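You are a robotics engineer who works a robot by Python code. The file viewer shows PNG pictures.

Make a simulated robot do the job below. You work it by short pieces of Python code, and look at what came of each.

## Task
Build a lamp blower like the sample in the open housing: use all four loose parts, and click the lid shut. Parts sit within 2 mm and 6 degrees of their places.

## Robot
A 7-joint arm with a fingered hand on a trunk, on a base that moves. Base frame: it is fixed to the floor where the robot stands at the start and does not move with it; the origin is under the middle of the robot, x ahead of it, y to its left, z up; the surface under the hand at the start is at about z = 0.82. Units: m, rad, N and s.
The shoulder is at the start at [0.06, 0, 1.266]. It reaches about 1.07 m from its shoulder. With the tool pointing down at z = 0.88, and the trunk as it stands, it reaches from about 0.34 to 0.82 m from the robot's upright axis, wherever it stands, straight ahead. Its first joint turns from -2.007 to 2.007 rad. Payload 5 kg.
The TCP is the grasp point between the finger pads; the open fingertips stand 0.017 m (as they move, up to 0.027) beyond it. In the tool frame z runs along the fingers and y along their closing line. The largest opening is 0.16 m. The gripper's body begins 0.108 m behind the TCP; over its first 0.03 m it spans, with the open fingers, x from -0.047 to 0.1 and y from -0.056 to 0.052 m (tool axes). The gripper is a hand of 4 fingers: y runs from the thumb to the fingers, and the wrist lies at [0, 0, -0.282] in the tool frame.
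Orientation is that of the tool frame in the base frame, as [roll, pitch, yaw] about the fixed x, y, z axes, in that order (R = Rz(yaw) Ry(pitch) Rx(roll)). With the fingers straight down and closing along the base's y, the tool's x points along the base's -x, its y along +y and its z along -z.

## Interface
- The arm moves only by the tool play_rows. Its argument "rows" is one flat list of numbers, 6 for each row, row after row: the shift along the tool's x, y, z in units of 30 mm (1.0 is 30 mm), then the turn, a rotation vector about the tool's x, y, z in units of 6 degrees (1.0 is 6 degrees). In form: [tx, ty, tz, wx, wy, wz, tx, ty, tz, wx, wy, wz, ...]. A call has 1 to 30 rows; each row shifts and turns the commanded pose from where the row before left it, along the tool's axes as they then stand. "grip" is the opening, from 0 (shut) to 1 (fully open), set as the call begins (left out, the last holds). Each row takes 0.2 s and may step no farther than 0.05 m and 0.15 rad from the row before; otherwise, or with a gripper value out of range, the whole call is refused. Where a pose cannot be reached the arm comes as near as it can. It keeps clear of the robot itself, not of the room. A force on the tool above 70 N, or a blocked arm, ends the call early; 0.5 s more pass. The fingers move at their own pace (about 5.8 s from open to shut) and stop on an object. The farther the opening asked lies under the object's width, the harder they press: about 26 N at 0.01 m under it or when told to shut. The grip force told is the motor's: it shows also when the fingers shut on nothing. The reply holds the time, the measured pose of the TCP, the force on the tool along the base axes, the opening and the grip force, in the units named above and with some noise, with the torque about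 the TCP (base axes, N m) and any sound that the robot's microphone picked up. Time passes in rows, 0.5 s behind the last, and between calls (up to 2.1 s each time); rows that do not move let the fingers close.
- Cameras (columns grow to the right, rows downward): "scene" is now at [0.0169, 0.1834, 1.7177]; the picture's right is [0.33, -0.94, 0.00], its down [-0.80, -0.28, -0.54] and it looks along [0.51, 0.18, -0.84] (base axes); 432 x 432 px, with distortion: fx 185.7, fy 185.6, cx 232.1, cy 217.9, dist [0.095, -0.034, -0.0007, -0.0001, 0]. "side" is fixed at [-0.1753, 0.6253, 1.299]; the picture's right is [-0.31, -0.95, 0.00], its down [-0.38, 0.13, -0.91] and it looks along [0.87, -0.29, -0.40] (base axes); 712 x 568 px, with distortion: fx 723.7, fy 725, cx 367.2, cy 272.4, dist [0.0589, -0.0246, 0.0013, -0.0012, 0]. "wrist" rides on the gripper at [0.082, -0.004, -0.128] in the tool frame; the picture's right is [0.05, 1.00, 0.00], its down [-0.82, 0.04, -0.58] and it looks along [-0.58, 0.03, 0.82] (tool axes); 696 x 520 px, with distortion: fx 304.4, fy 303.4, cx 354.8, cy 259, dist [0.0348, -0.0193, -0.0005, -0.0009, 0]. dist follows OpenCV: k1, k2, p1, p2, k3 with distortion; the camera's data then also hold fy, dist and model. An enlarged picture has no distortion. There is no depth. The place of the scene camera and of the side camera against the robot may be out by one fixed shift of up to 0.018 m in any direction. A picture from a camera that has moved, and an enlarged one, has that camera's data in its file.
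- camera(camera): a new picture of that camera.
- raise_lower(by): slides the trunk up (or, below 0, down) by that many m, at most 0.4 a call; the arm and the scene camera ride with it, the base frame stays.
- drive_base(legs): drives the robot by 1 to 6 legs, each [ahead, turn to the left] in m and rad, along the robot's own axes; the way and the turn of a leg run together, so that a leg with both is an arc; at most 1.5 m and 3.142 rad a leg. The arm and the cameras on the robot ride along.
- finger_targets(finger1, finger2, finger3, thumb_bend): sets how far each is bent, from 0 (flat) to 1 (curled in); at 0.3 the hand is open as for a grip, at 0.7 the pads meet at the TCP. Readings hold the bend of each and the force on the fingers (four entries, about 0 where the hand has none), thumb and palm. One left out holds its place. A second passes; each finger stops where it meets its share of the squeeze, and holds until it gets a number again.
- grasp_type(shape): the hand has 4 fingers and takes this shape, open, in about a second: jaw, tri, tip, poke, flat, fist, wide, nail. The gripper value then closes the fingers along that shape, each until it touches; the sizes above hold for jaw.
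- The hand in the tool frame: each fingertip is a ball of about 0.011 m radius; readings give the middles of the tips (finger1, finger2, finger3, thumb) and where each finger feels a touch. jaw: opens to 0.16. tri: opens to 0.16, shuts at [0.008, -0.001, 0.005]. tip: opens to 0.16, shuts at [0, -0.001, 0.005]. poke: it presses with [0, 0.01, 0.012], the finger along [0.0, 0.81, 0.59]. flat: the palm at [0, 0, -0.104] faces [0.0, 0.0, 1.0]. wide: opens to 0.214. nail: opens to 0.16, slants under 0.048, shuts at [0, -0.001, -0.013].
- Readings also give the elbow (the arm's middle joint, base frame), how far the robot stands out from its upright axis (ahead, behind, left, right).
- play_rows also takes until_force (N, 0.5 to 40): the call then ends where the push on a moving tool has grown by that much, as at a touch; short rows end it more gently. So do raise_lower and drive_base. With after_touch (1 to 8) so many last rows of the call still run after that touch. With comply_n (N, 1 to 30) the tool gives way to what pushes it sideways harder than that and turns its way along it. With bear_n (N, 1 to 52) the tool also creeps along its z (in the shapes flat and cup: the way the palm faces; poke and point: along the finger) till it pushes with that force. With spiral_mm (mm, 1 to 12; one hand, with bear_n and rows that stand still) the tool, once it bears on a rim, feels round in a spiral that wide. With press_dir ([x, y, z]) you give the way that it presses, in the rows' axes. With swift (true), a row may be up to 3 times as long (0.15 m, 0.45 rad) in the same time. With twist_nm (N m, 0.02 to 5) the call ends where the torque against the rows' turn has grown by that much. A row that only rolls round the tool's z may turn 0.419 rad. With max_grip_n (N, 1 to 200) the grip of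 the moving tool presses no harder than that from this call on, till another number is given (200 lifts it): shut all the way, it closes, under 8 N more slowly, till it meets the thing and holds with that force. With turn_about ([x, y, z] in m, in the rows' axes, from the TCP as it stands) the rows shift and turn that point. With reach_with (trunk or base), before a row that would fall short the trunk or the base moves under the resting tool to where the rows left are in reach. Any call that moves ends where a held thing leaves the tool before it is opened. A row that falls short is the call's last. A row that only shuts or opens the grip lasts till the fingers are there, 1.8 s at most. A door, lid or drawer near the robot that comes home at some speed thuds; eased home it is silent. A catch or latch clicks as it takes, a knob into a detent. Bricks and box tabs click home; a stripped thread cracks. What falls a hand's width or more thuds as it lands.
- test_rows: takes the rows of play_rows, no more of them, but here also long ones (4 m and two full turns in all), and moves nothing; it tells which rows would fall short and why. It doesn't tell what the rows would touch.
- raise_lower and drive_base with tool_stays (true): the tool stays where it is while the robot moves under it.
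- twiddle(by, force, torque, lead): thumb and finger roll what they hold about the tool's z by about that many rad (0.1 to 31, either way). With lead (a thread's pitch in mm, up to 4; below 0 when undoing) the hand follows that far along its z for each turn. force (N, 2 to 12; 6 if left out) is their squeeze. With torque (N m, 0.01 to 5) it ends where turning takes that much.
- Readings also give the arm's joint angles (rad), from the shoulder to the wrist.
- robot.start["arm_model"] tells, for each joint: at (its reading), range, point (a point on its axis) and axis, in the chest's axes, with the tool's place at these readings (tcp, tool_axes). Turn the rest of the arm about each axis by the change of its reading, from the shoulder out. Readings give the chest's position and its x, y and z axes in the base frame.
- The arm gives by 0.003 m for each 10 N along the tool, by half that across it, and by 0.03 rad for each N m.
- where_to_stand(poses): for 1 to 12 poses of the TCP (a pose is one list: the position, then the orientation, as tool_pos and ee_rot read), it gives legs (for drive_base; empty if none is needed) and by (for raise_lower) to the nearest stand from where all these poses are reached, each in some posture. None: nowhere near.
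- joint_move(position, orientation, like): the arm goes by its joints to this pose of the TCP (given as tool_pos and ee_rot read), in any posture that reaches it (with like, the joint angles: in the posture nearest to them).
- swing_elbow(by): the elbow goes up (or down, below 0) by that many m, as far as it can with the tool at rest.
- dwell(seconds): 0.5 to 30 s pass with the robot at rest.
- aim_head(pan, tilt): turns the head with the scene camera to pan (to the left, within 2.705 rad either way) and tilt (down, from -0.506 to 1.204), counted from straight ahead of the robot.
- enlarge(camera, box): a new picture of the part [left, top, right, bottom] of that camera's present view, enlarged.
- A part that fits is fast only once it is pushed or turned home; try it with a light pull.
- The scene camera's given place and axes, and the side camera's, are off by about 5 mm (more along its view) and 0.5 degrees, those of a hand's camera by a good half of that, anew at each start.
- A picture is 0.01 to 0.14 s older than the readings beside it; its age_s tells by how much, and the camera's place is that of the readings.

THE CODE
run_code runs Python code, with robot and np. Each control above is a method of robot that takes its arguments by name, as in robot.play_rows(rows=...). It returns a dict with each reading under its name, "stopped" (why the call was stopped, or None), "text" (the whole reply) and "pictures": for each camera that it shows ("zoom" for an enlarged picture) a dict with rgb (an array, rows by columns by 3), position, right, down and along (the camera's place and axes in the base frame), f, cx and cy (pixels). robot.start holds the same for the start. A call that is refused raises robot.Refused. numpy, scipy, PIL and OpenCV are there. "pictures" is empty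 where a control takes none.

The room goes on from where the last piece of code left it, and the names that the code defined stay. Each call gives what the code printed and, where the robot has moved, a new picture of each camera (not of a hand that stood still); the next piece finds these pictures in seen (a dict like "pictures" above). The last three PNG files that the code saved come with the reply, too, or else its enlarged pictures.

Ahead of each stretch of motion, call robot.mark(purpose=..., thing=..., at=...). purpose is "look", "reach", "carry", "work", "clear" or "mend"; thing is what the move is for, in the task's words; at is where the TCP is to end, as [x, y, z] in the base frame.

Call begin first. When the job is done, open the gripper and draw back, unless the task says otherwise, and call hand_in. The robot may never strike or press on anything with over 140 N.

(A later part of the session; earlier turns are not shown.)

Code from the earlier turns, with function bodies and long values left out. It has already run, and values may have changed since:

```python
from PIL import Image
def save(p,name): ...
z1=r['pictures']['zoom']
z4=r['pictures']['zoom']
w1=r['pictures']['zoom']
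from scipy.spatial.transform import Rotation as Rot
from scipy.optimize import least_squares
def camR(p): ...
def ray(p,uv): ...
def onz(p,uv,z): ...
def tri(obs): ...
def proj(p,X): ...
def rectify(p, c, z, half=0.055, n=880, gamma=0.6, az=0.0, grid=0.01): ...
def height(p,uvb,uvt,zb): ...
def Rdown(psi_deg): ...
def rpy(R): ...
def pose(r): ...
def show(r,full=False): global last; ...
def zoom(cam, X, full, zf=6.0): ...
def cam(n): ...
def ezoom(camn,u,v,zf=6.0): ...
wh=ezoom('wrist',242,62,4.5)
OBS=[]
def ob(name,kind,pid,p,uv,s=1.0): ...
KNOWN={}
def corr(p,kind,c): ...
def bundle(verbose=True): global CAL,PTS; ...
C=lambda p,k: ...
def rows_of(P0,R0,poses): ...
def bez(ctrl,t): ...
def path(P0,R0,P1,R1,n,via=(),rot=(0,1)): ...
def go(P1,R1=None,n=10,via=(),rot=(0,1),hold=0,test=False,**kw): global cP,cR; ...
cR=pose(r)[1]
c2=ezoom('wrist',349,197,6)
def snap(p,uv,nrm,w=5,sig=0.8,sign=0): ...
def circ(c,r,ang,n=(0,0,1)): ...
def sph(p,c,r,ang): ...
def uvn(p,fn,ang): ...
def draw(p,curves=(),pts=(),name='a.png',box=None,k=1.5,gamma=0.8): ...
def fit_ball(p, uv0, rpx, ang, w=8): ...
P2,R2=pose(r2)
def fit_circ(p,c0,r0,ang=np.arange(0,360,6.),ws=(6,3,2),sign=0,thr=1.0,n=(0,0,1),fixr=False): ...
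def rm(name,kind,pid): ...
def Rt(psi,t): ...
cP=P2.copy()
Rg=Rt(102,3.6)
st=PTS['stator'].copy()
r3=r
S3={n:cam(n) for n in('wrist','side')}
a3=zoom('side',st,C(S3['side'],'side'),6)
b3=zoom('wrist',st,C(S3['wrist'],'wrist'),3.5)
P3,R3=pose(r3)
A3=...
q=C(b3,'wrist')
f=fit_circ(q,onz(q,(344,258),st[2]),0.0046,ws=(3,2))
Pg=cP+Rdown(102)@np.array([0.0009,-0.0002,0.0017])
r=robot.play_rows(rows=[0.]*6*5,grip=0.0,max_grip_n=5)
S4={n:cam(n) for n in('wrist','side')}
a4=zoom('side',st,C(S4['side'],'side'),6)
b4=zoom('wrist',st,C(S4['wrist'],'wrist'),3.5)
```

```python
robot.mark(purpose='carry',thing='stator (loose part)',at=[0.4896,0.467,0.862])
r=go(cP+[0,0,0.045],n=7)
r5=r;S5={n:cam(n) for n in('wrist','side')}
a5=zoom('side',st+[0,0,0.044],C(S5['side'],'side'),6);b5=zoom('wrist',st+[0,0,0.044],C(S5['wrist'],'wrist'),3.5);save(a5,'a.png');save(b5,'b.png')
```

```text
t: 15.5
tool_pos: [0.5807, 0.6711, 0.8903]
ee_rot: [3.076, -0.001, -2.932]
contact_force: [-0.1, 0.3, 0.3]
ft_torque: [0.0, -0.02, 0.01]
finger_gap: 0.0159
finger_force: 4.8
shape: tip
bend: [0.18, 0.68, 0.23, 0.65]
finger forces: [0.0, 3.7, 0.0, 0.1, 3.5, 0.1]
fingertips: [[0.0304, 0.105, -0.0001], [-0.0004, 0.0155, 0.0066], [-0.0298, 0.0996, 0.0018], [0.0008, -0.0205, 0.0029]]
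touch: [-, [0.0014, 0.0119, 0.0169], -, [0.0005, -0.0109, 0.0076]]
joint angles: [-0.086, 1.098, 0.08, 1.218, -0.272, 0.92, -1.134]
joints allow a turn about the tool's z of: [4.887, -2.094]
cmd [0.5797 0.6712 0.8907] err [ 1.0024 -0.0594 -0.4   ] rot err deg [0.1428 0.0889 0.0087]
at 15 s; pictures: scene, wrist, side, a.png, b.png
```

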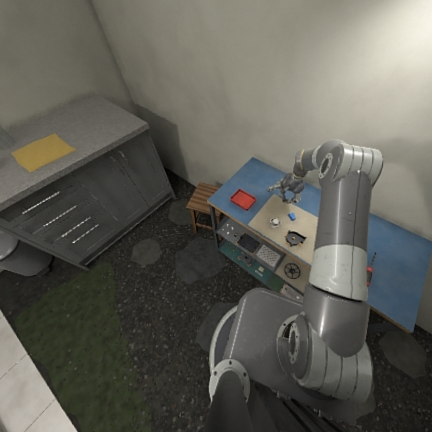

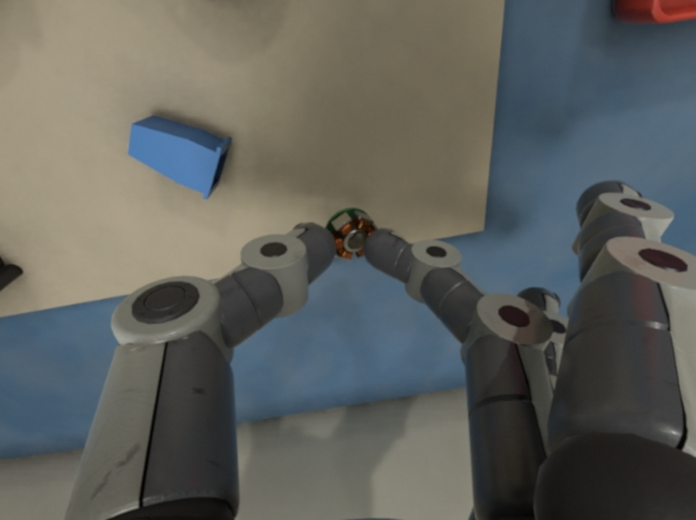

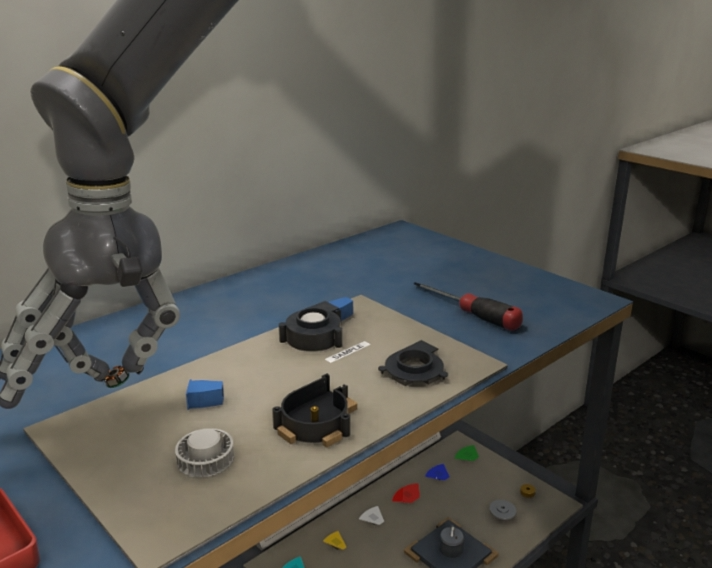

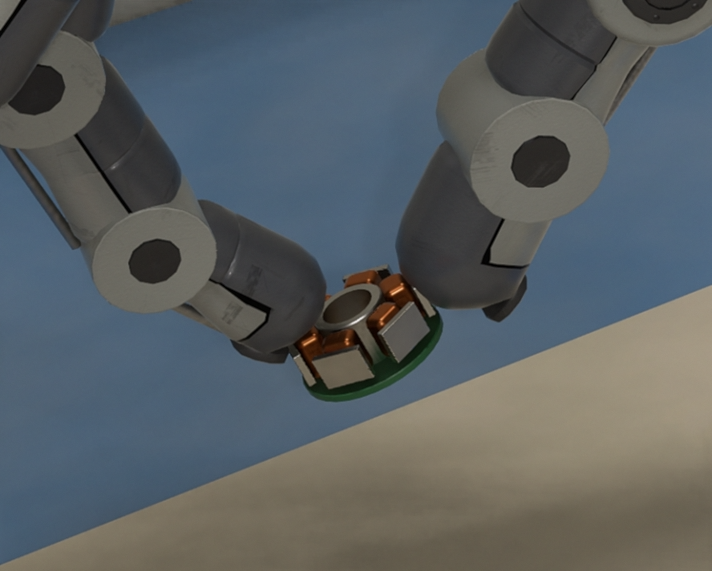

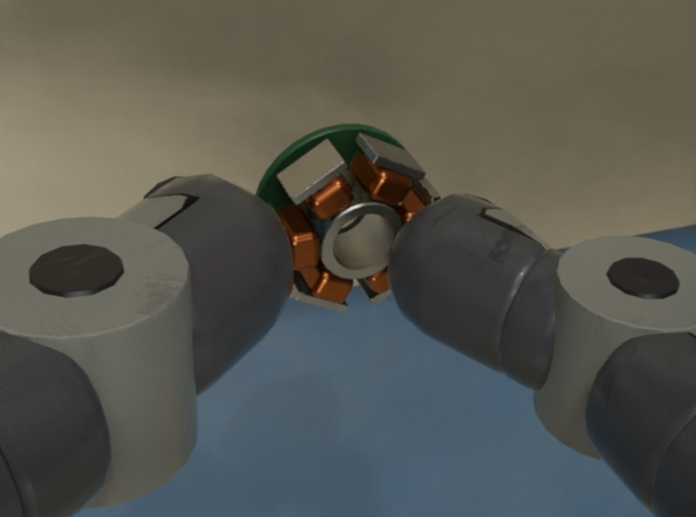

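```python
b5z=ezoom('wrist',353,233,6); a5z=ezoom('side',117,376,10)
def shoe(k,s,dz,rad=0.0121):
    a=np.radians(42+60*k);return rad*np.array([np.cos(a),np.sin(a),0])+s*0.0045*np.array([-np.sin(a),np.cos(a),0])-[0,0,dz]
T_,B_=0.0015,0.0087
man=[(a5,'side',shoe(2,-1,T_),(314,361)),(a5,'side',shoe(2,1,T_),(357,349)),(a5,'side',shoe(2,1,B_),(373,378)),(a5,'side',shoe(2,-1,B_),(329,389)),
(a5,'side',shoe(3,-1,T_),(383,335)),(a5,'side',shoe(3,1,T_),(414,304)),(a5,'side',shoe(3,1,B_),(430,330)),(a5,'side',shoe(3,-1,B_),(398,362)),(a5,'side',np.zeros(3),(347,306)),
(b5,'wrist',shoe(3,1,B_),(277,175)),(b5,'wrist',shoe(3,-1,B_),(329,140)),(b5,'wrist',shoe(3,1,T_),(293,198)),(b5,'wrist',shoe(3,-1,T_),(344,162)),(b5,'wrist',np.zeros(3),(362,241))]
def tf(x,L): return np.atleast_2d(L)@Rot.from_rotvec(x[3:6]).as_matrix().T+x[:3]
sol=least_squares(lambda x:np.concatenate([proj(C(p,k),tf(x,L))[0]-uv for p,k,L,uv in man]),np.r_[st+[0,0,.04],0,0,0],x_scale=[1e-3]*3+[.05]*3);x5=sol.x
print(x5,sol.fun.round(1))
def seg(a,b,n=10,m=0.12):
    t=np.linspace(m,1-m,n)[:,None];a=np.array(a);b=np.array(b);return a+(b-a)*t,np.tile((b-a)/np.linalg.norm(b-a),(n,1))
def arc(r_,z,a0,a1,step=6.,c=(0,0)):
    a=np.radians(np.arange(a0,a1,step));return np.c_[c[0]+r_*np.cos(a),c[1]+r_*np.sin(a),np.full(len(a),z)],np.c_[-np.sin(a),np.cos(a),0*a]
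def cat(l): return np.vstack([a for a,b in l]),np.vstack([b for a,b in l])
def fit_model(views,x0,ws=(5,3,2),free=(0,1,2,3,4,5),thr=1.0,verbose=True):
    x=np.array(x0,float);free=list(free)
    for w_ in ws:
        D=[]
        for p,(L,Tn) in views:
            a=proj(p,tf(x,L));t=proj(p,tf(x,L+Tn*1e-4))-a;t/=np.linalg.norm(t,axis=1)[:,None];n=np.c_[t[:,1],-t[:,0]]
            e,s=snap(p,a,n,w_);H,W=p['rgb'].shape[:2];ok=(s>thr)&(a[:,0]>3)&(a[:,0]<W-4)&(a[:,1]>3)&(a[:,1]<H-4);D.append((p,L[ok],e[ok],n[ok]))
        def res(y):
            xx=x.copy();xx[free]=y;return np.concatenate([((proj(p,tf(xx,L))-e)*n).sum(1) for p,L,e,n in D])
        sol=least_squares(res,x[free],loss='cauchy',f_scale=0.8,x_scale=np.array([1e-3]*3+[.05]*3)[free]);x[free]=sol.x
    if verbose: print('fit',x[:3],np.degrees(x[3:]),'med',np.median(np.abs(sol.fun)).round(2),'n',len(sol.fun))
    return x,D
def face(k): return [seg(shoe(k,-1,T_),shoe(k,1,T_)),seg(shoe(k,-1,B_),shoe(k,1,B_)),seg(shoe(k,-1,T_),shoe(k,-1,B_)),seg(shoe(k,1,T_),shoe(k,1,B_))]
Ms=cat([arc(0.00468,0,0,360),arc(0.0133,-0.0112,130,250)]+face(2)+face(3))
Mw=cat([arc(0.00468,0,140,420),arc(0.0065,0,260,400),arc(0.0133,-0.0112,150,260)]+face(3))
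x5,D=fit_model([(C(a5z,'side'),Ms),(C(b5z,'wrist'),Mw)],x5,ws=(7,4,3,2))
for (p,L,e,n),M,nm in zip(D,(Ms,Mw),('a.png','b.png')): draw(p,[proj(p,tf(x5,M[0]))],[e],nm,box=(170,100,550,440),k=2.4)
P5,R5=pose(r5);Rs=Rot.from_rotvec(x5[3:]).as_matrix()
print('axis world',Rs[:,2],'in tool',cR.T@Rs[:,2],'top in tool',cR.T@(x5[:3]-P5))
fit_model([(C(a5z,'side'),Ms)],x5);fit_model([(C(b5z,'wrist'),Mw)],x5);
```

```text
[ 0.5797  0.673   0.8796 -0.3022 -0.0605  0.0451] [-3.  -0.8  0.1 -0.7  1.3 -1.  -0.5 -0.2 -4.2  0.7 -3.  -1.6 -2.2  1.1 -2.1  2.5 -1.5 -0.4 -2.6  0.2 -4.1 -2.  -2.7  0.6 -1.2 -1.9 -1.2 -0.3]
fit [0.58   0.6733 0.8791] [-20.0363  -1.7155   2.0185] med 0.53 n 174
axis world [-0.0354  0.342   0.939 ] in tool [-0.0365  0.4002 -0.9157] top in tool [0.0003 0.0016 0.0113]
fit [0.5735 0.6724 0.8829] [-18.0571  -2.6079   0.7971] med 0.29 n 126
fit [0.5791 0.6731 0.8807] [-17.0199  -2.3291   2.914 ] med 0.24 n 117
at 15 s; pictures: a.png, b.png
```

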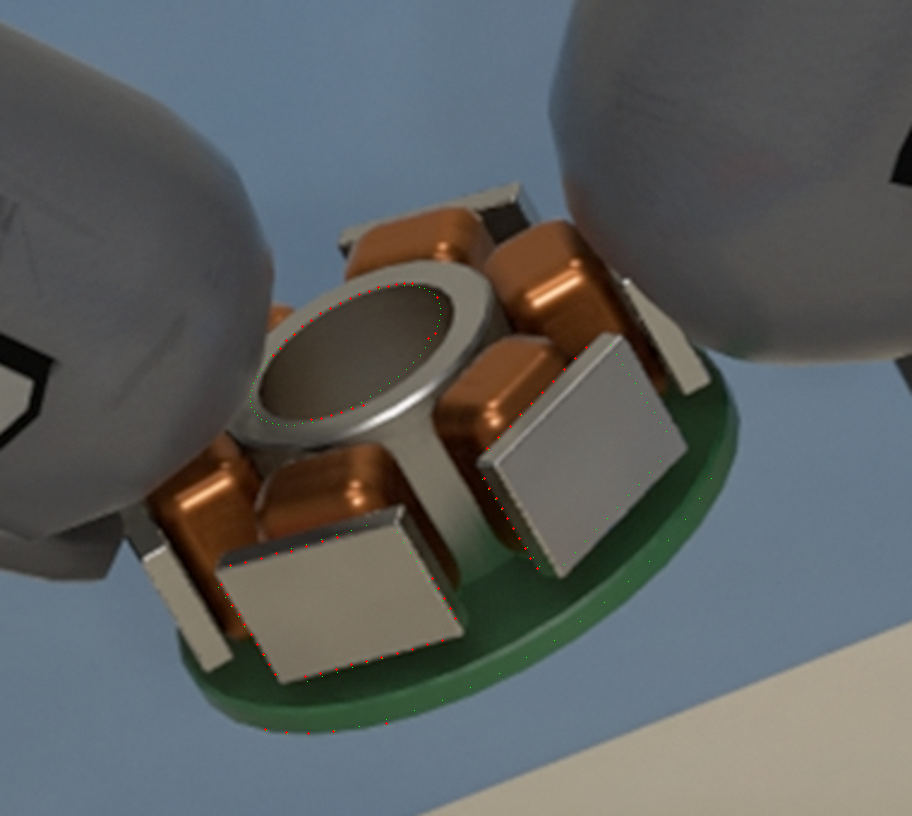

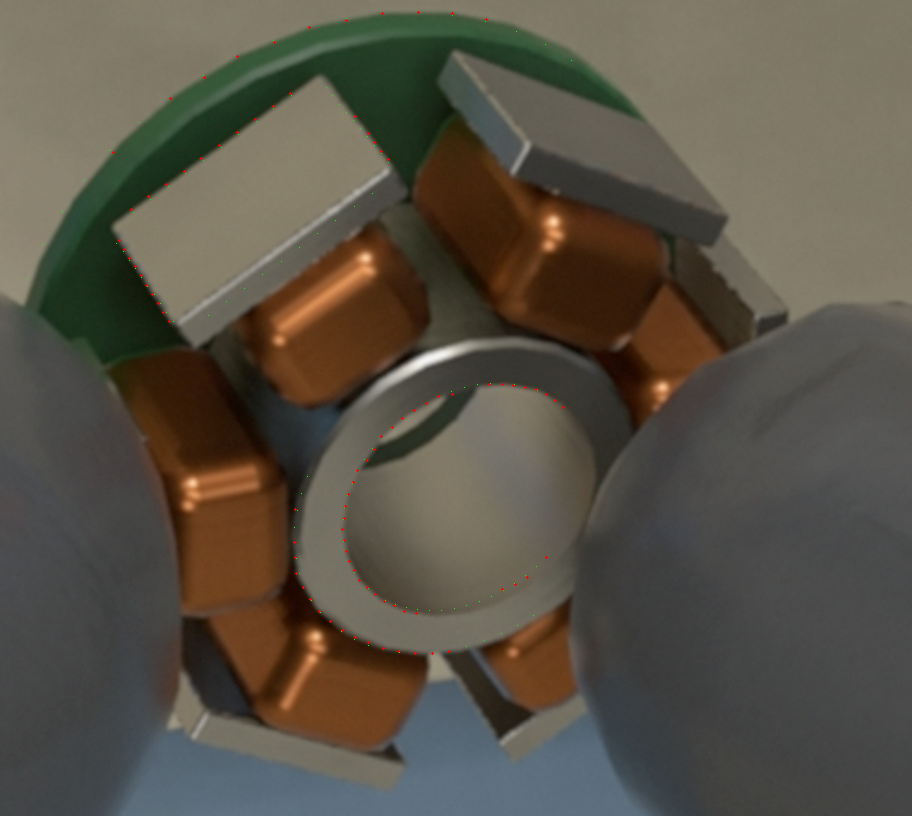

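```python
Rs=Rot.from_rotvec(np.radians([-17.6,-2.4,1.8])).as_matrix()
Rs_tool=cR.T@Rs; ps_tool=cR.T@(x5[:3]-cP)
def level(R,ax_tool):
    a=R@ax_tool;v=np.cross(a,[0,0,1]);s=np.linalg.norm(v);return Rot.from_rotvec(v/s*np.arctan2(s,a[2])).as_matrix()@R
Rp=level(Rt(155,21),Rs_tool[:,2]);post=PTS['post'].copy();print(post)
Pp=post+[0,0,0.0112+0.018]-Rp@ps_tool;print(Pp,np.degrees(rpy(Rp)))
via=[cP+[-0.01,-0.02,0.03],Pp+[0.005,0.01,0.05]]
go(Pp,Rp,n=18,via=via,test=True)
robot.mark(purpose='carry',thing='stator (loose part)',at=[float(v) for v in Pp-[0,0,0.025]])
r=go(Pp,Rp,n=18,via=via)
r6=r;S6={n:cam(n) for n in('wrist','side','scene')}
X=post+[0,0,0.02]
a6=zoom('side',X,C(S6['side'],'side'),6);b6=zoom('wrist',X,C(S6['wrist'],'wrist'),2.6);b6z=zoom('wrist',X,C(S6['wrist'],'wrist'),6);c6=zoom('scene',X,C(S6['scene'],'scene'),8);save(a6,'a.png');save(b6,'b.png');save(c6,'c.png')
```

```text
[0.4897 0.4674 0.8456]
[0.4943 0.4643 0.8852] [ 158.6659    1.0146 -115.003 ]
every row is in reach
fingertips at the last pose, as now bent (base frame): [[0.392, 0.479, 0.924], [0.48, 0.472, 0.886], [0.422, 0.532, 0.921], [0.511, 0.458, 0.875]]
t: 19.4
tool_pos: [0.4947, 0.4654, 0.8851]
ee_rot: [2.768, 0.015, -2.003]
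contact_force: [-0.5, -0.4, -0.8]
ft_torque: [0.0, -0.01, -0.01]
finger_gap: 0.015
finger_force: 4.8
shape: tip
bend: [0.18, 0.69, 0.23, 0.65]
finger forces: [0.0, 3.8, 0.0, 0.1, 3.6, 0.0]
fingertips: [[0.0304, 0.105, -0.0001], [0.0005, 0.0139, 0.0062], [-0.0298, 0.0996, 0.0018], [-0.0001, -0.0233, 0.0037]]
touch: [-, [0.0014, 0.0119, 0.0169], -, [0.0, -0.0123, 0.0082]]
joint angles: [0.576, 0.949, 0.508, 1.841, -0.347, 0.74, -2.238]
joints allow a turn about the tool's z of: [6.283, -1.222]
cmd [0.4943 0.4643 0.8852] err [ 0.3943  1.1286 -0.0831] rot err deg [-0.1108  0.1299  0.2407]
at 19 s; pictures: scene, wrist, side, a.png, b.png, c.png
```

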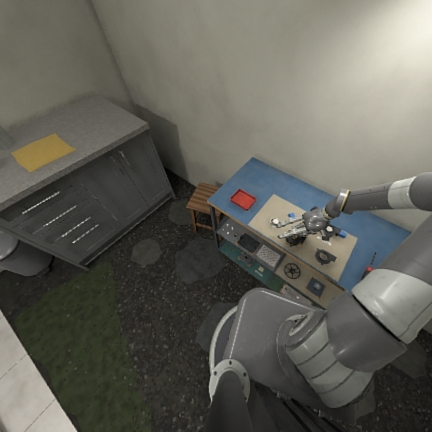

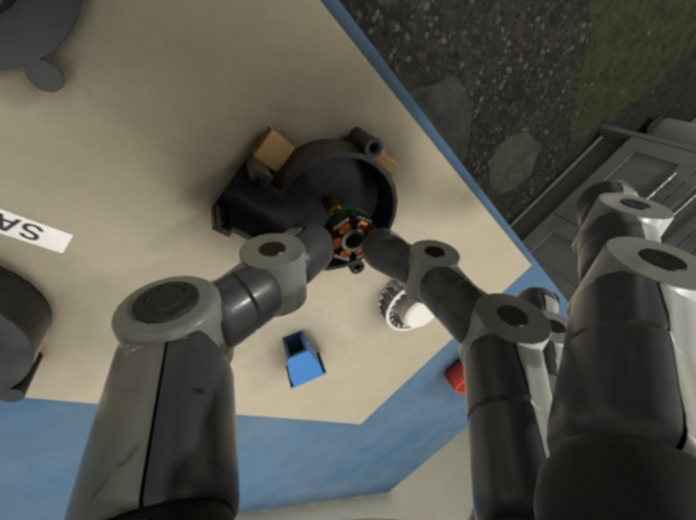

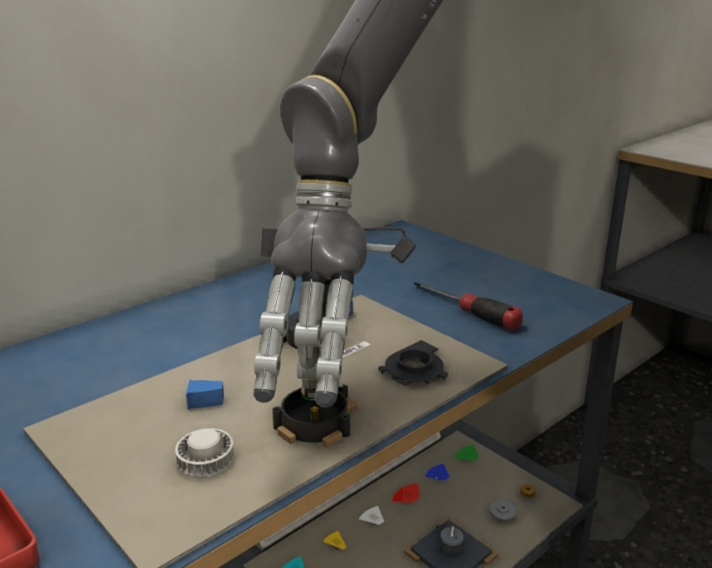

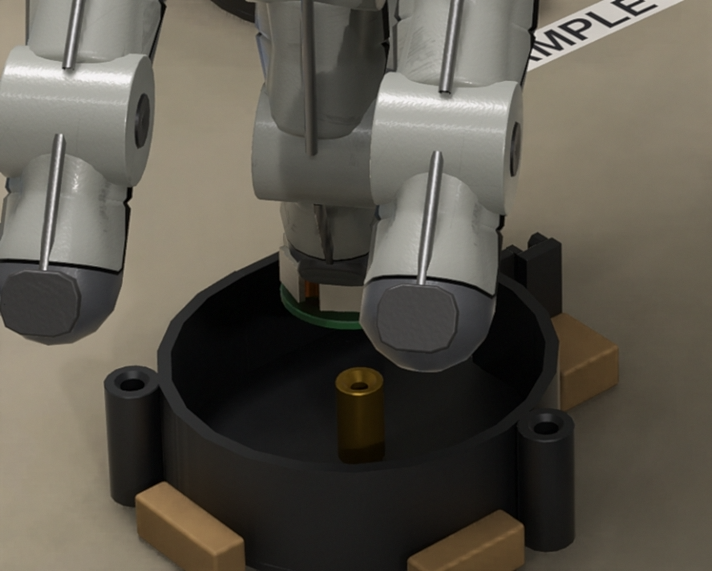

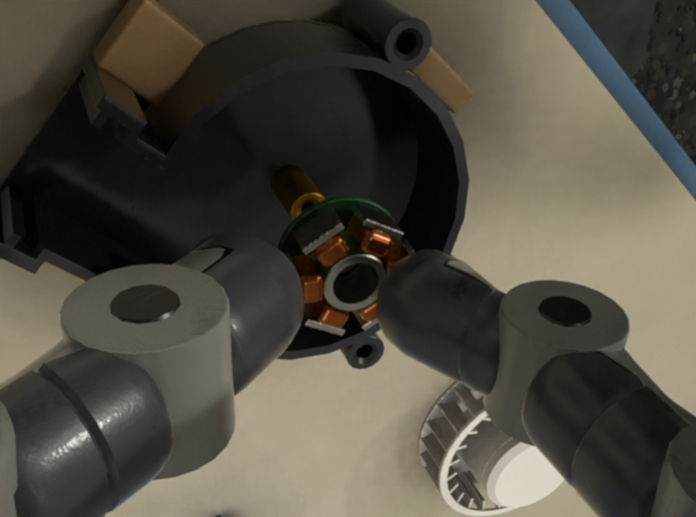

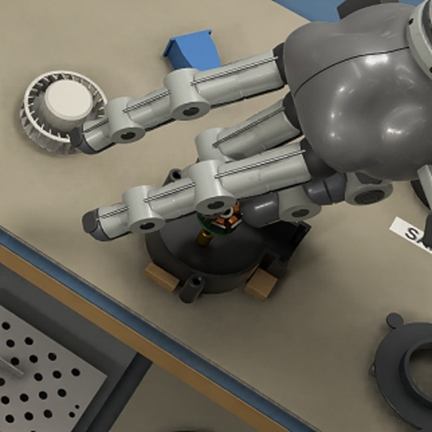

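```python
def bundle(verbose=True):
    global CAL,PTS,PE
    names=sorted(set(o[0] for o in OBS)); pids=sorted(set((o[1],o[2]) for o in OBS if o[1]!='side'))
    X0=[KNOWN[n][0] if n in KNOWN else PTS[n] if n in PTS else tri([(C(o[3],o[1]),o[4]) for o in OBS if o[0]==n])[0] for n in names]
    def un(x):
        c={'wrist':x[0:6],'side':x[6:12],'scene':x[12:18],'shift':x[18:21]}
        pe=x[21:21+6*len(pids)].reshape(-1,6);X=x[21+6*len(pids):].reshape(-1,3);return c,pe,X
    Rs_=[camR(o[3]) for o in OBS];xy=[]
    for o,R in zip(OBS,Rs_):
        d=R.T@ray(o[3],o[4])[1];xy.append(d[:2]/d[2])
    def res(x):
        c,pe,X=un(x);out=[];Rc={k:Rot.from_rotvec(c[k][3:]).as_matrix() for k in('wrist','side','scene')};Rp_=Rot.from_rotvec(pe[:,3:]).as_matrix()
        for (n,kind,pid,p,uv,s),R,m in zip(OBS,Rs_,xy):
            o=p['position']+R@c[kind][:3]+(c['shift'] if kind!='wrist' else 0);R=R@Rc[kind]
            if kind!='side':
                i=pids.index((kind,pid));o=o+R@pe[i,:3];R=R@Rp_[i]
            d=R.T@(X[names.index(n)]-o);out+=list((d[:2]/d[2]-m)*p['f']/s)
        out+=list(c['wrist']/np.array([.003,.003,.004,.005,.005,.005]))
        for k in('side','scene'): out+=list(c[k]/np.array([.004,.004,.006,.007,.007,.007]))
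        out+=list(c['shift']/.008)
        out+=list((pe/np.array([.0005]*3+[.0015]*3)).ravel())
        for n,(Xk,s) in KNOWN.items():
            if n in names: out+=list((X[names.index(n)]-Xk)/s)
        return np.array(out)
    x0=np.r_[CAL['wrist'],CAL['side'],CAL['scene'],CAL['shift'],np.zeros(6*len(pids)),np.ravel(X0)]
    sol=least_squares(res,x0,x_scale=1e-3);c,pe,X=un(sol.x);CAL=c;PTS=dict(zip(names,X));PE=dict(zip(pids,pe))
    sd=np.sqrt(np.diag(np.linalg.inv(sol.jac.T@sol.jac)));cs,_,Xs=un(sd)
    print('cost',sol.cost,len(OBS))
    if verbose:
        for k in c: print(k,c[k],cs[k])
        for n,a,b in zip(names,X,Xs): print(n,a,b)
        for k in PE: print(k,PE[k]*1000)
    for i,o in enumerate(OBS):
        e=sol.fun[2*i:2*i+2]
        if np.abs(e).max()>2.3: print('bad',o[:3],e)
PE={}
def C(p,k,pid=None):
    q=corr(p,k,CAL)
    return corr(q,'wrist',{'wrist':PE[(k,pid)]}) if (k,pid) in PE else q
def sheet(items,name,size=240,cols=4):
    I=Image.new('RGB',(size*cols,size*((len(items)+cols-1)//cols)))
    for i,(p,f) in enumerate(items):
        c=f['uv'];h=int(np.abs(f['curve']-c).max()*1.4)+1;u,v=int(c[0]),int(c[1])
        I.paste(draw(p,[f['curve']],[f['e']],None,box=(u-h,v-h,u+h,v+h),k=size/(2*h),gamma=0.6),((i%cols)*size,(i//cols)*size))
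    I.save(name)
items=[]
def obc(name,k,pid,p,uv,r0,ang=np.arange(0,360,6.),ws=(3,2,1.5),s=0.5,**kw):
    q=C(p,k,pid);f=fit_circ(q,onz(q,uv,PTS[name][2]),r0,ang,ws,**kw);print(name,k,pid,f['c'],round(f['r']*1000,2),f['uv'],round(f['rms'],2))
    rm(name,k,pid);ob(name,k,pid,p,f['uv'],s);items.append((p,f));return f
obc('post','side',0,z1,(353,277),0.0043);obc('post','wrist',0,w1,(518,190),0.0043);obc('post','wrist',1,wh,(363.5,279.5),0.0043);obc('post','wrist',6,b6,(309,208),0.0043,np.arange(160,330,6.),s=1)
obc('bossA','side',0,z1,(136,278),0.005);obc('bossA','wrist',1,wh,(485.5,432),0.005);obc('bossA','wrist',6,b6,(364,351),0.005)
obc('bossB','side',0,z1,(531,320),0.005);obc('bossB','wrist',1,wh,(337.5,63),0.005);obc('bossB','wrist',6,b6,(408,44),0.005)
sheet(items,'a.png')
bundle()
draw(b6z,name='b.png',gamma=0.6,k=1.3)
```

```text
post side 0 [0.4892 0.4676 0.8456] 4.41 [352.7157 278.6792] 0.25
post wrist 0 [0.4895 0.4674 0.8456] 4.41 [518.4173 190.388 ] 0.26
post wrist 1 [0.4904 0.4677 0.8456] 4.29 [362.8309 279.8888] 0.25
post wrist 6 [0.4906 0.4659 0.8456] 4.44 [309.0029 210.0521] 0.04
bossA side 0 [0.4933 0.5087 0.8513] 5.13 [137.0245 279.7331] 0.12
bossA wrist 1 [0.4944 0.5088 0.8513] 4.95 [484.8848 431.3578] 0.04
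bossA wrist 6 [0.4946 0.5069 0.8513] 5.05 [365.0467 352.0788] 0.03
bossB side 0 [0.4576 0.4413 0.8512] 5.18 [530.2369 320.5817] 0.13
bossB wrist 1 [0.4586 0.4411 0.8512] 5.05 [336.8614  62.6106] 0.25
bossB wrist 6 [0.4587 0.44   0.8512] 5.06 [407.8955  43.9553] 0.19
cost 24.399234764112762 64
wrist [ 0.0002 -0.0043  0.0066  0.0059 -0.0004  0.0049] [0.0006 0.0006 0.0007 0.0021 0.0018 0.0017]
side [-0.0011 -0.0037  0.001   0.0009 -0.0007 -0.0042] [0.0032 0.0033 0.004  0.003  0.0021 0.0023]
scene [ 0.0005  0.0023  0.0011 -0.0023  0.003  -0.0023] [0.0035 0.0035 0.004  0.0041 0.004  0.003 ]
shift [ 0.003  -0.0022  0.0062] [0.004  0.0035 0.0037]
bossA [0.4944 0.5083 0.8505] [0.0005 0.0004 0.0007]
bossB [0.4584 0.4408 0.8507] [0.0005 0.0005 0.0007]
f2 [0.5752 0.7044 0.8933] [0.0004 0.0004 0.0005]
f3 [0.5762 0.6973 0.843 ] [0.0005 0.0004 0.0005]
imp [0.4643 0.5899 0.8534] [0.0005 0.0004 0.0007]
lidA [0.5605 0.3631 0.8371] [0.0006 0.0006 0.0009]
lidB [0.5248 0.2955 0.8368] [0.0007 0.0006 0.0011]
lidc1 [0.6115 0.2899 0.837 ] [0.0007 0.0006 0.0011]
lidc2 [0.5834 0.2773 0.8373] [0.0007 0.0006 0.0012]
m1 [0.5345 0.2033 0.825 ] [0.0012 0.001  0.0019]
m2 [0.7874 0.3182 0.8274] [0.0017 0.0008 0.0017]
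m3 [0.5814 0.772  0.8263] [0.0009 0.001  0.0013]
n1 [0.5888 0.5924 0.8485] [0.0005 0.0004 0.0006]
n2 [0.5586 0.5996 0.8486] [0.0004 0.0004 0.0006]
n3 [0.5724 0.5564 0.8486] [0.0005 0.0004 0.0006]
n4 [0.5569 0.5601 0.8485] [0.0005 0.0004 0.0006]
post [0.4904 0.4672 0.8447] [0.0005 0.0005 0.0007]
stator [0.581  0.6716 0.838 ] [0.0004 0.0003 0.0005]
t2 [0.5882 0.6431 0.8951] [0.0005 0.0004 0.0005]
t3 [0.5876 0.6439 0.8422] [0.0005 0.0004 0.0005]
('scene', 0) [ 0.008   0.0355  0.0074 -0.107   0.1369 -0.1061]
('wrist', 0) [-0.1758  0.1105 -0.0232 -0.4859 -0.3917  0.3044]
('wrist', 1) [-0.116  -0.5693  0.1278  1.5217 -0.0206  0.4661]
('wrist', 2) [-0.1679  0.1749 -0.0985 -0.1377 -0.467  -0.057 ]
('wrist', 3) [ 0.2254 -0.0582  0.1613  0.0806  0.286  -0.0304]
('wrist', 6) [ 0.2398  0.2244 -0.0636 -0.4477  0.5546 -0.2413]
at 19 s; pictures: a.png, b.png
```

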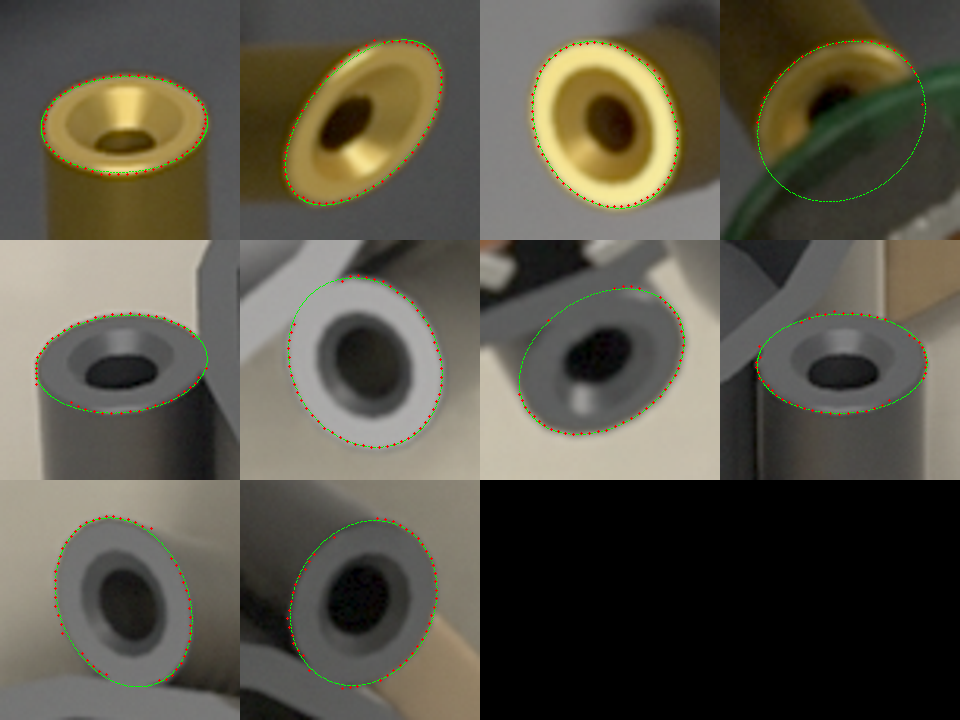

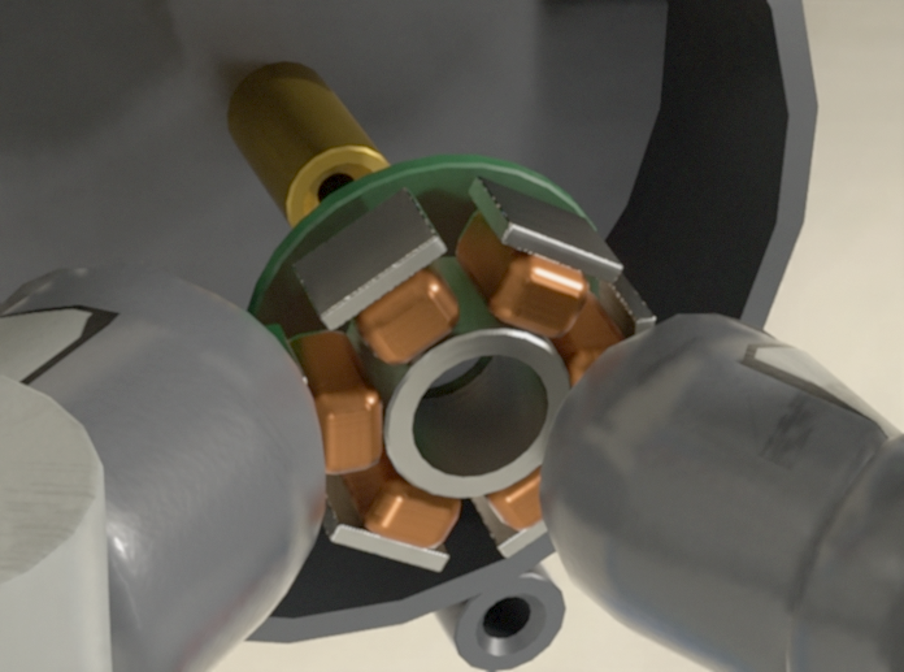

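```python
dims=dict(ri=4.66,rh=6.5,rp=13.3,H=11.2,rs=12.1,hw=4.5,T=1.5,B=8.7,th=1.1)
def smodel(d,faces=(),tops=(),pcb=None,hole=(0,360),hub=None):
    d={k:v/1000 for k,v in d.items()}
    def sh(k,s,dz,rad):
        a=np.radians(42+60*k);return rad*np.array([np.cos(a),np.sin(a),0])+s*d['hw']*np.array([-np.sin(a),np.cos(a),0])-[0,0,dz]
    l=[];T,B,rs=d['T'],d['B'],d['rs']
    for k in faces: l+=[seg(sh(k,-1,B,rs),sh(k,1,B,rs)),seg(sh(k,-1,T,rs),sh(k,-1,B,rs),6,.2),seg(sh(k,1,T,rs),sh(k,1,B,rs),6,.2)]
    for k in tops: l+=[seg(sh(k,-1,T,rs),sh(k,1,T,rs)),seg(sh(k,-1,T,rs-d['th']),sh(k,1,T,rs-d['th']))]+[seg(sh(k,s,T,rs),sh(k,s,T,rs-d['th']),3,.35) for s in(-1,1)]
    if pcb: l.append(arc(d['rp'],-d['H'],*pcb,step=3))
    if hole: l.append(arc(d['ri'],0,*hole))
    if hub: l.append(arc(d['rh'],0,*hub))
    return cat(l)
V=[(C(z4,'side'),dict(faces=(2,3),tops=(1,2,3,4,5),pcb=(120,240),hub=(-80,80))),(C(c2,'wrist',2),dict(faces=(2,3),tops=range(6),pcb=(130,255),hub=(-60,90))),(C(b3,'wrist',3),dict(faces=(2,3),tops=range(6),pcb=(130,260),hub=(-60,90)))]
x=np.r_[PTS['stator'],0,0,0];keys=list(dims)
for w_ in(4,3,2):
    D=[]
    for p,kw in V:
        L,Tn=smodel(dims,**kw);a=proj(p,tf(x,L));t=proj(p,tf(x,L+Tn*1e-4))-a;t/=np.linalg.norm(t,axis=1)[:,None];n=np.c_[t[:,1],-t[:,0]];e,s=snap(p,a,n,w_);D.append((p,kw,e,n,s>1))
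    def res(y):
        d=dict(zip(keys,y[4:]));xx=np.r_[y[:3]/1000,0,0,y[3]]
        return np.concatenate([((proj(p,tf(xx,smodel(d,**kw)[0]))-e)*n).sum(1)[ok] for p,kw,e,n,ok in D])
    sol=least_squares(res,np.r_[x[:3]*1000,x[5],[dims[k] for k in keys]],loss='cauchy',f_scale=.8,diff_step=None);y=sol.x;x=np.r_[y[:3]/1000,0,0,y[3]];dims=dict(zip(keys,y[4:]))
print(x,{k:round(float(v),2) for k,v in dims.items()},np.median(np.abs(sol.fun)))
for p,kw in V: fit_model([(p,smodel(dims,**kw))],x)
# held stator
P6,R6=pose(r6);qw=C(b6z,'wrist',6)
x6=np.r_[onz(qw,(369,320),(cP+cR@ps_tool)[2]-0.0005),Rot.from_matrix(cR@Rs_tool).as_rotvec()]
Mw=smodel(dims,faces=(2,3),tops=(2,3,5),pcb=(160,275),hole=(0,360),hub=(280,420))
x6,D=fit_model([(qw,Mw)],x6,ws=(6,4,3,2))
Ms=smodel(dims,pcb=(40,125),hole=None)
draw(qw,[proj(qw,tf(x6,Mw[0]))],[D[0][2]],'a.png',box=(170,100,550,460),k=2.4,gamma=.6)
qs=C(a6,'side');draw(qs,[proj(qs,tf(x6,smodel(dims,faces=(0,1),pcb=(0,360),hole=None)[0]))],[],'b.png',box=(250,220,450,420),k=4,gamma=.6)
x6b,D=fit_model([(qw,Mw),(qs,Ms)],x6,ws=(3,2))
print(PTS['post'],'bottom',tf(x6,[0,0,-dims['H']/1000]),tf(x6b,[0,0,-dims['H']/1000]))
```

```text
[0.5809 0.6716 0.8381 0.     0.     0.0268] {'ri': 4.67, 'rh': 6.36, 'rp': 13.3, 'H': 11.43, 'rs': 12.59, 'hw': 4.52, 'T': 1.37, 'B': 8.38, 'th': 1.29} 0.24878211074441134
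fit [0.5808 0.6717 0.8382] [-0.2844 -0.0124  1.4275] med 0.23 n 277
fit [0.5809 0.6716 0.8383] [-0.0537  0.2788  1.5264] med 0.24 n 323
fit [0.581  0.6717 0.8379] [0.1106 0.1355 1.6475] med 0.24 n 322
fit [0.4915 0.467  0.8758] [ 2.3645  2.0028 56.1234] med 0.27 n 217
fit [0.4915 0.467  0.8758] [ 2.3769  2.0113 56.1265] med 0.27 n 218
[0.4904 0.4672 0.8447] bottom [[0.4909 0.4672 0.8644]] [[0.4909 0.4672 0.8644]]
at 19 s; pictures: a.png, b.png
```

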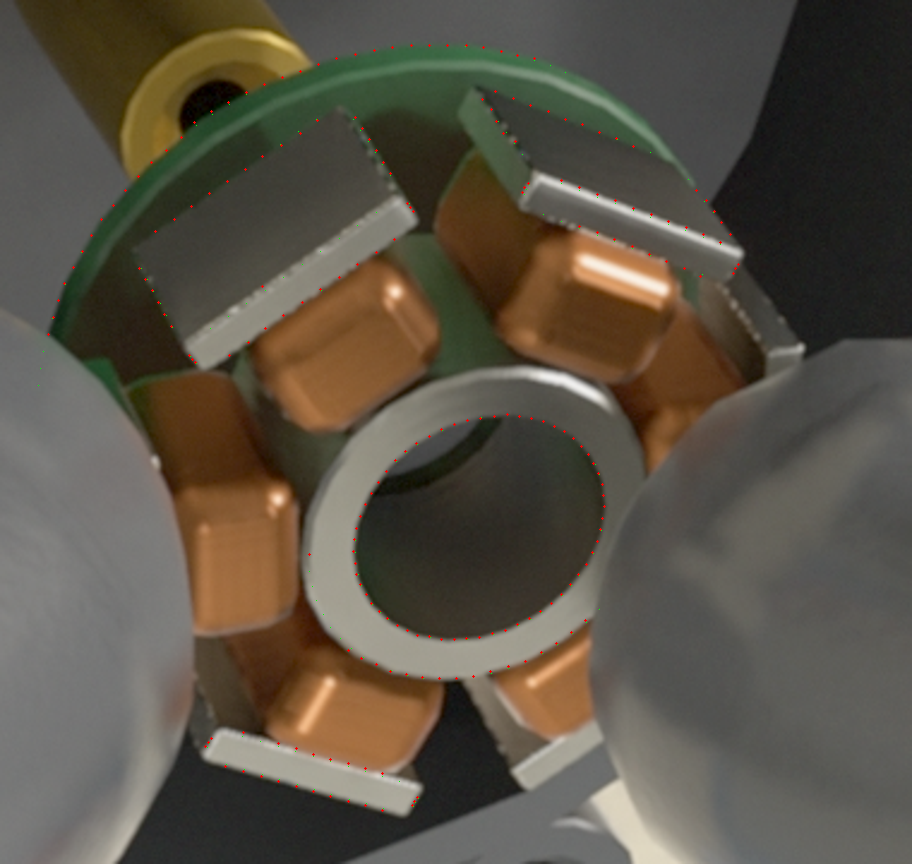

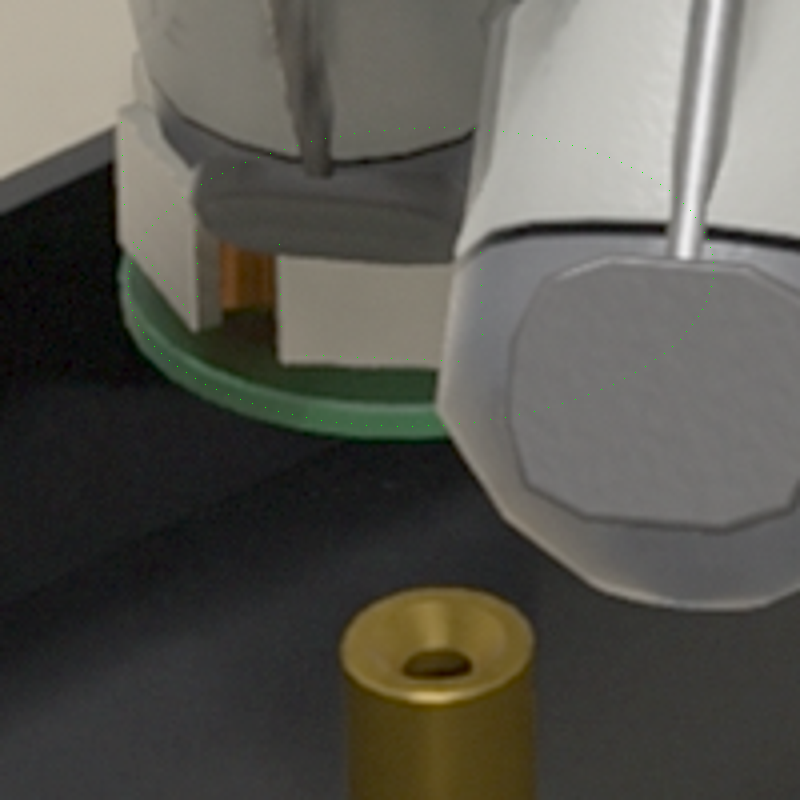

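```python
dv=x6[:3]-qw['position'];dv/=np.linalg.norm(dv)
Ms=smodel(dims,pcb=(20,112),hole=None)
x6c=x6.copy();x6c[:3]+=dv*0.0006
x6c,D=fit_model([(qw,Mw),(qs,Ms),(qs,Ms)],x6c,ws=(3,2,2));print([len(d[1]) for d in D])
draw(qs,[proj(qs,tf(x6c,smodel(dims,faces=(0,1),pcb=(0,360),hole=None)[0]))],[D[1][2]],'b.png',box=(250,220,450,420),k=4,gamma=.6)
Hs=dims['H']/1000;post=PTS['post'].copy()
ax=Rot.from_rotvec(x6c[3:]).as_matrix()[:,2];bot=tf(x6c,[0,0,-Hs])[0];print('axis',ax,'bottom-post',(bot-post)*1000)
```

```text
fit [0.4914 0.4673 0.8754] [ 2.3863  2.1517 56.2495] med 0.25 n 267
[205, 31, 31]
axis [ 0.0506 -0.0183  0.9986] bottom-post [ 0.4515  0.3771 19.237 ]
at 19 s; pictures: b.png
```

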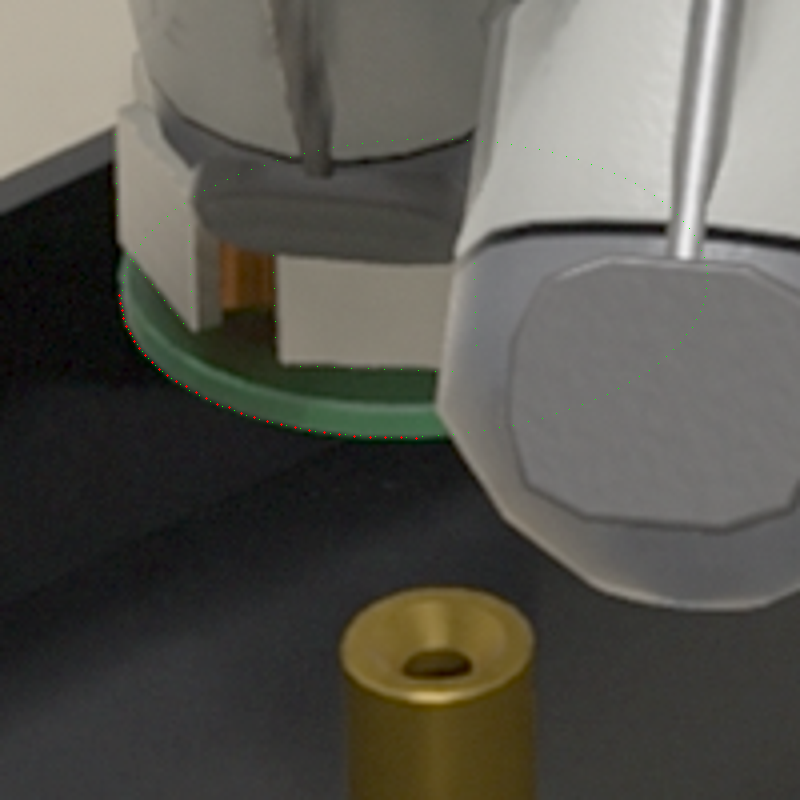

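```python
def place_cmd(feat_world,axis_world,target,dyaw=0.0):
    # new command that brings a held point to target, with the held axis upright
    ft=cR.T@(feat_world-cP);Rn=Rot.from_rotvec([0,0,dyaw]).as_matrix()@(level(cR,cR.T@axis_world) if axis_world is not None else cR);return np.array(target)-Rn@ft,Rn
Rs_tool=cR.T@Rot.from_rotvec(x6c[3:]).as_matrix();ps_tool=cR.T@(x6c[:3]-cP)
Pn,Rn=place_cmd(bot,ax,post+[0,0,0.0025])
r=go(Pn,Rn,n=5)
r7=r;S7={n:cam(n) for n in('wrist','side')}
X=post+[0,0,0.008]
a7=zoom('side',X,C(S7['side'],'side'),6);b7=zoom('wrist',X-[0,0,.01],C(S7['wrist'],'wrist'),2.6);b7z=zoom('wrist',X,C(S7['wrist'],'wrist'),6);save(a7,'a.png');draw(b7,name='b.png',k=1,gamma=.7)
```

```text
t: 20.7
tool_pos: [0.4929, 0.4657, 0.8698]
ee_rot: [2.819, 0.018, -2.005]
contact_force: [0.5, 0.7, -0.2]
ft_torque: [0.01, -0.02, 0.02]
finger_gap: 0.015
finger_force: 5.5
shape: tip
bend: [0.18, 0.69, 0.23, 0.65]
finger forces: [0.0, 3.9, 0.0, 0.0, 3.7, 0.0]
fingertips: [[0.0304, 0.105, -0.0001], [0.0005, 0.0139, 0.0062], [-0.0298, 0.0996, 0.0018], [-0.0001, -0.0233, 0.0037]]
touch: [-, [0.001, 0.0119, 0.0165], -, [0.0004, -0.0123, 0.0089]]
joint angles: [0.525, 0.948, 0.468, 1.868, -0.356, 0.651, -2.169]
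joints allow a turn about the tool's z of: [6.283, -1.222]
cmd [0.4928 0.4643 0.8686] err [0.1267 1.416  1.1502] rot err deg [-0.142   0.3117  0.0676]
at 21 s; pictures: scene, wrist, side, a.png, b.png
```

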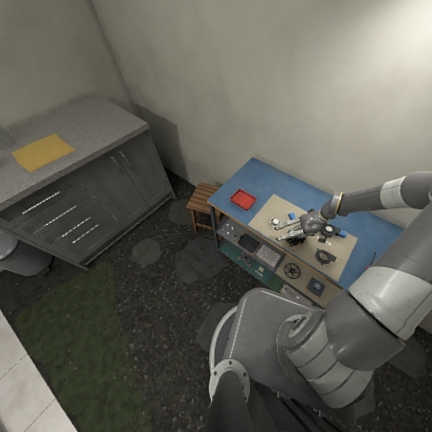

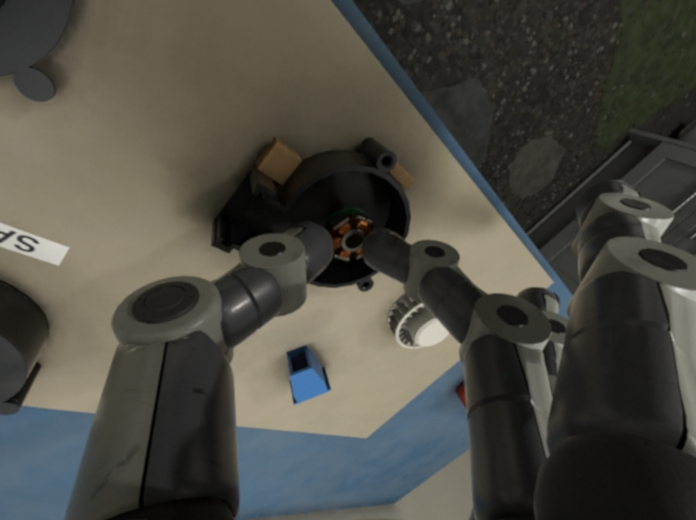

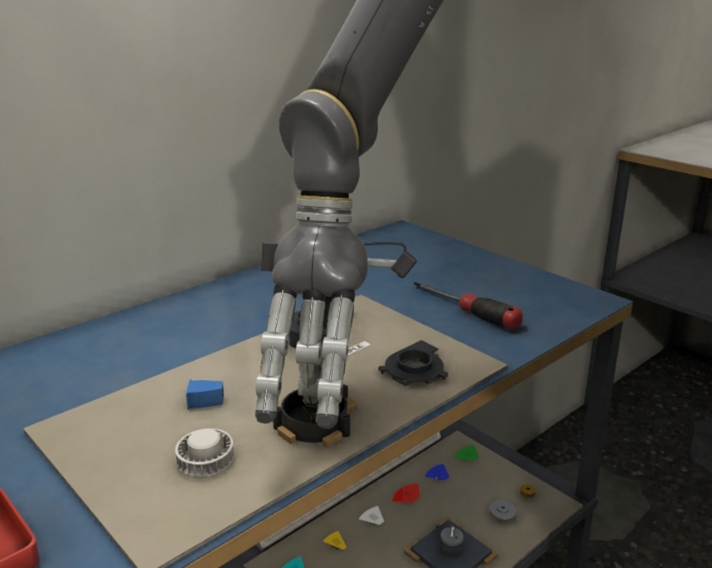

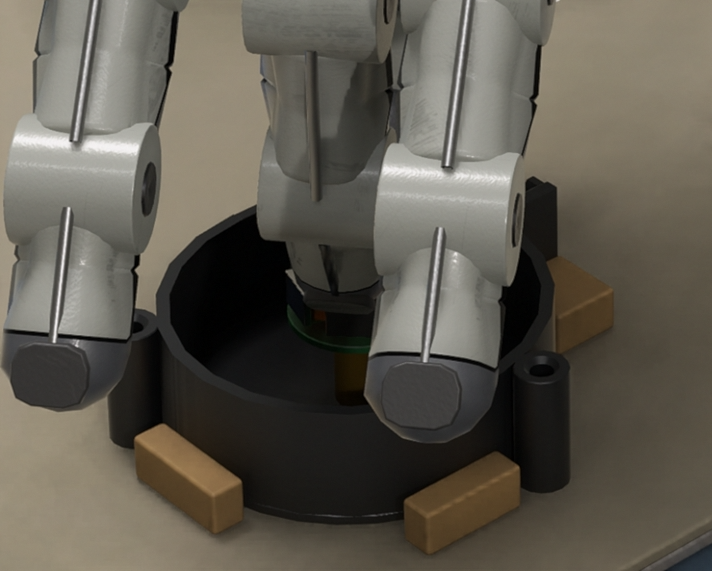

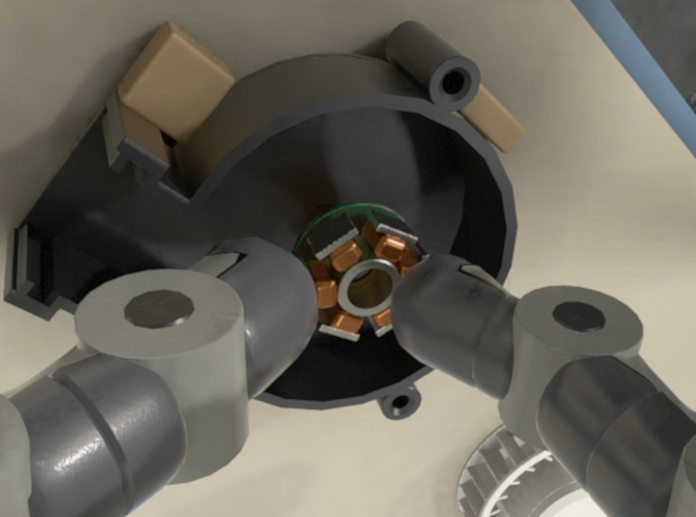

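```python
def register(p,pid,feats,verbose=True):
    # find this picture's pose error from known circles
    PE.pop(('wrist',pid),None);q=C(p,'wrist');ms=[]
    for name,uv,r0 in feats:
        f=fit_circ(q,onz(q,uv,PTS[name][2]),r0,ws=(4,2,1.5));ms.append((name,f))
    def res(e):
        qq=corr(q,'wrist',{'wrist':e});return np.r_[np.concatenate([(proj(qq,PTS[n])[0]-f['uv'])/0.25 for n,f in ms]),e/np.array([.0007]*3+[.0015]*3)]
    sol=least_squares(res,np.zeros(6),x_scale=1e-3);PE[('wrist',pid)]=sol.x
    if verbose: print('reg',sol.x*1000,sol.fun.round(2),[round(f['r']*1000,2) for n,f in ms])
    return ms
register(b7,7,[('bossA',(399,402),0.00505),('bossB',(455,83),0.00505)])
qw=C(b7z,'wrist',7);qs=C(a7,'side')
x7=np.r_[onz(C(b7,'wrist',7),(369,288),(cP+cR@ps_tool)[2]+0.0003),Rot.from_matrix(cR@Rs_tool).as_rotvec()]
x7,D=fit_model([(qw,Mw)],x7,ws=(6,4,3,2));print((tf(x7,[0,0,-Hs])[0]-post)*1000)
x7,D=fit_model([(qw,Mw),(qs,Ms),(qs,Ms)],x7,ws=(4,3,2),thr=0.5);print([len(d[1]) for d in D])
ax=Rot.from_rotvec(x7[3:]).as_matrix()[:,2];bot=tf(x7,[0,0,-Hs])[0];print('axis',ax,'bottom-post',(bot-post)*1000)
draw(qw,[proj(qw,tf(x7,Mw[0])),proj(qw,circ(post,0.0043,np.arange(0,360,3.)))],[D[0][2]],'a.png',box=(170,100,550,460),k=2.4,gamma=.6)
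draw(qs,[proj(qs,tf(x7,smodel(dims,faces=(0,1),pcb=(0,360),hole=None)[0]))],[D[1][2]],'b.png',box=(250,220,450,420),k=4,gamma=.5);
```

```text
reg [ 1.1388  1.0746 -1.0072 -1.1314  0.5938  0.5258] [-0.14  0.35  0.21 -0.17  1.63  1.54 -1.44 -0.75  0.4   0.35] [np.float64(5.0), np.float64(4.97)]
fit [0.4894 0.4664 0.8597] [-0.2174 -0.3081 56.2266] med 0.28 n 214
[-0.8819 -0.8051  3.5063]
fit [0.4895 0.4661 0.86  ] [ 0.5985 -0.3412 56.2264] med 0.47 n 257
[209, 24, 24]
axis [-0.0003 -0.0115  0.9999] bottom-post [-0.9162 -0.91    3.8244]
at 21 s; pictures: a.png, b.png
```

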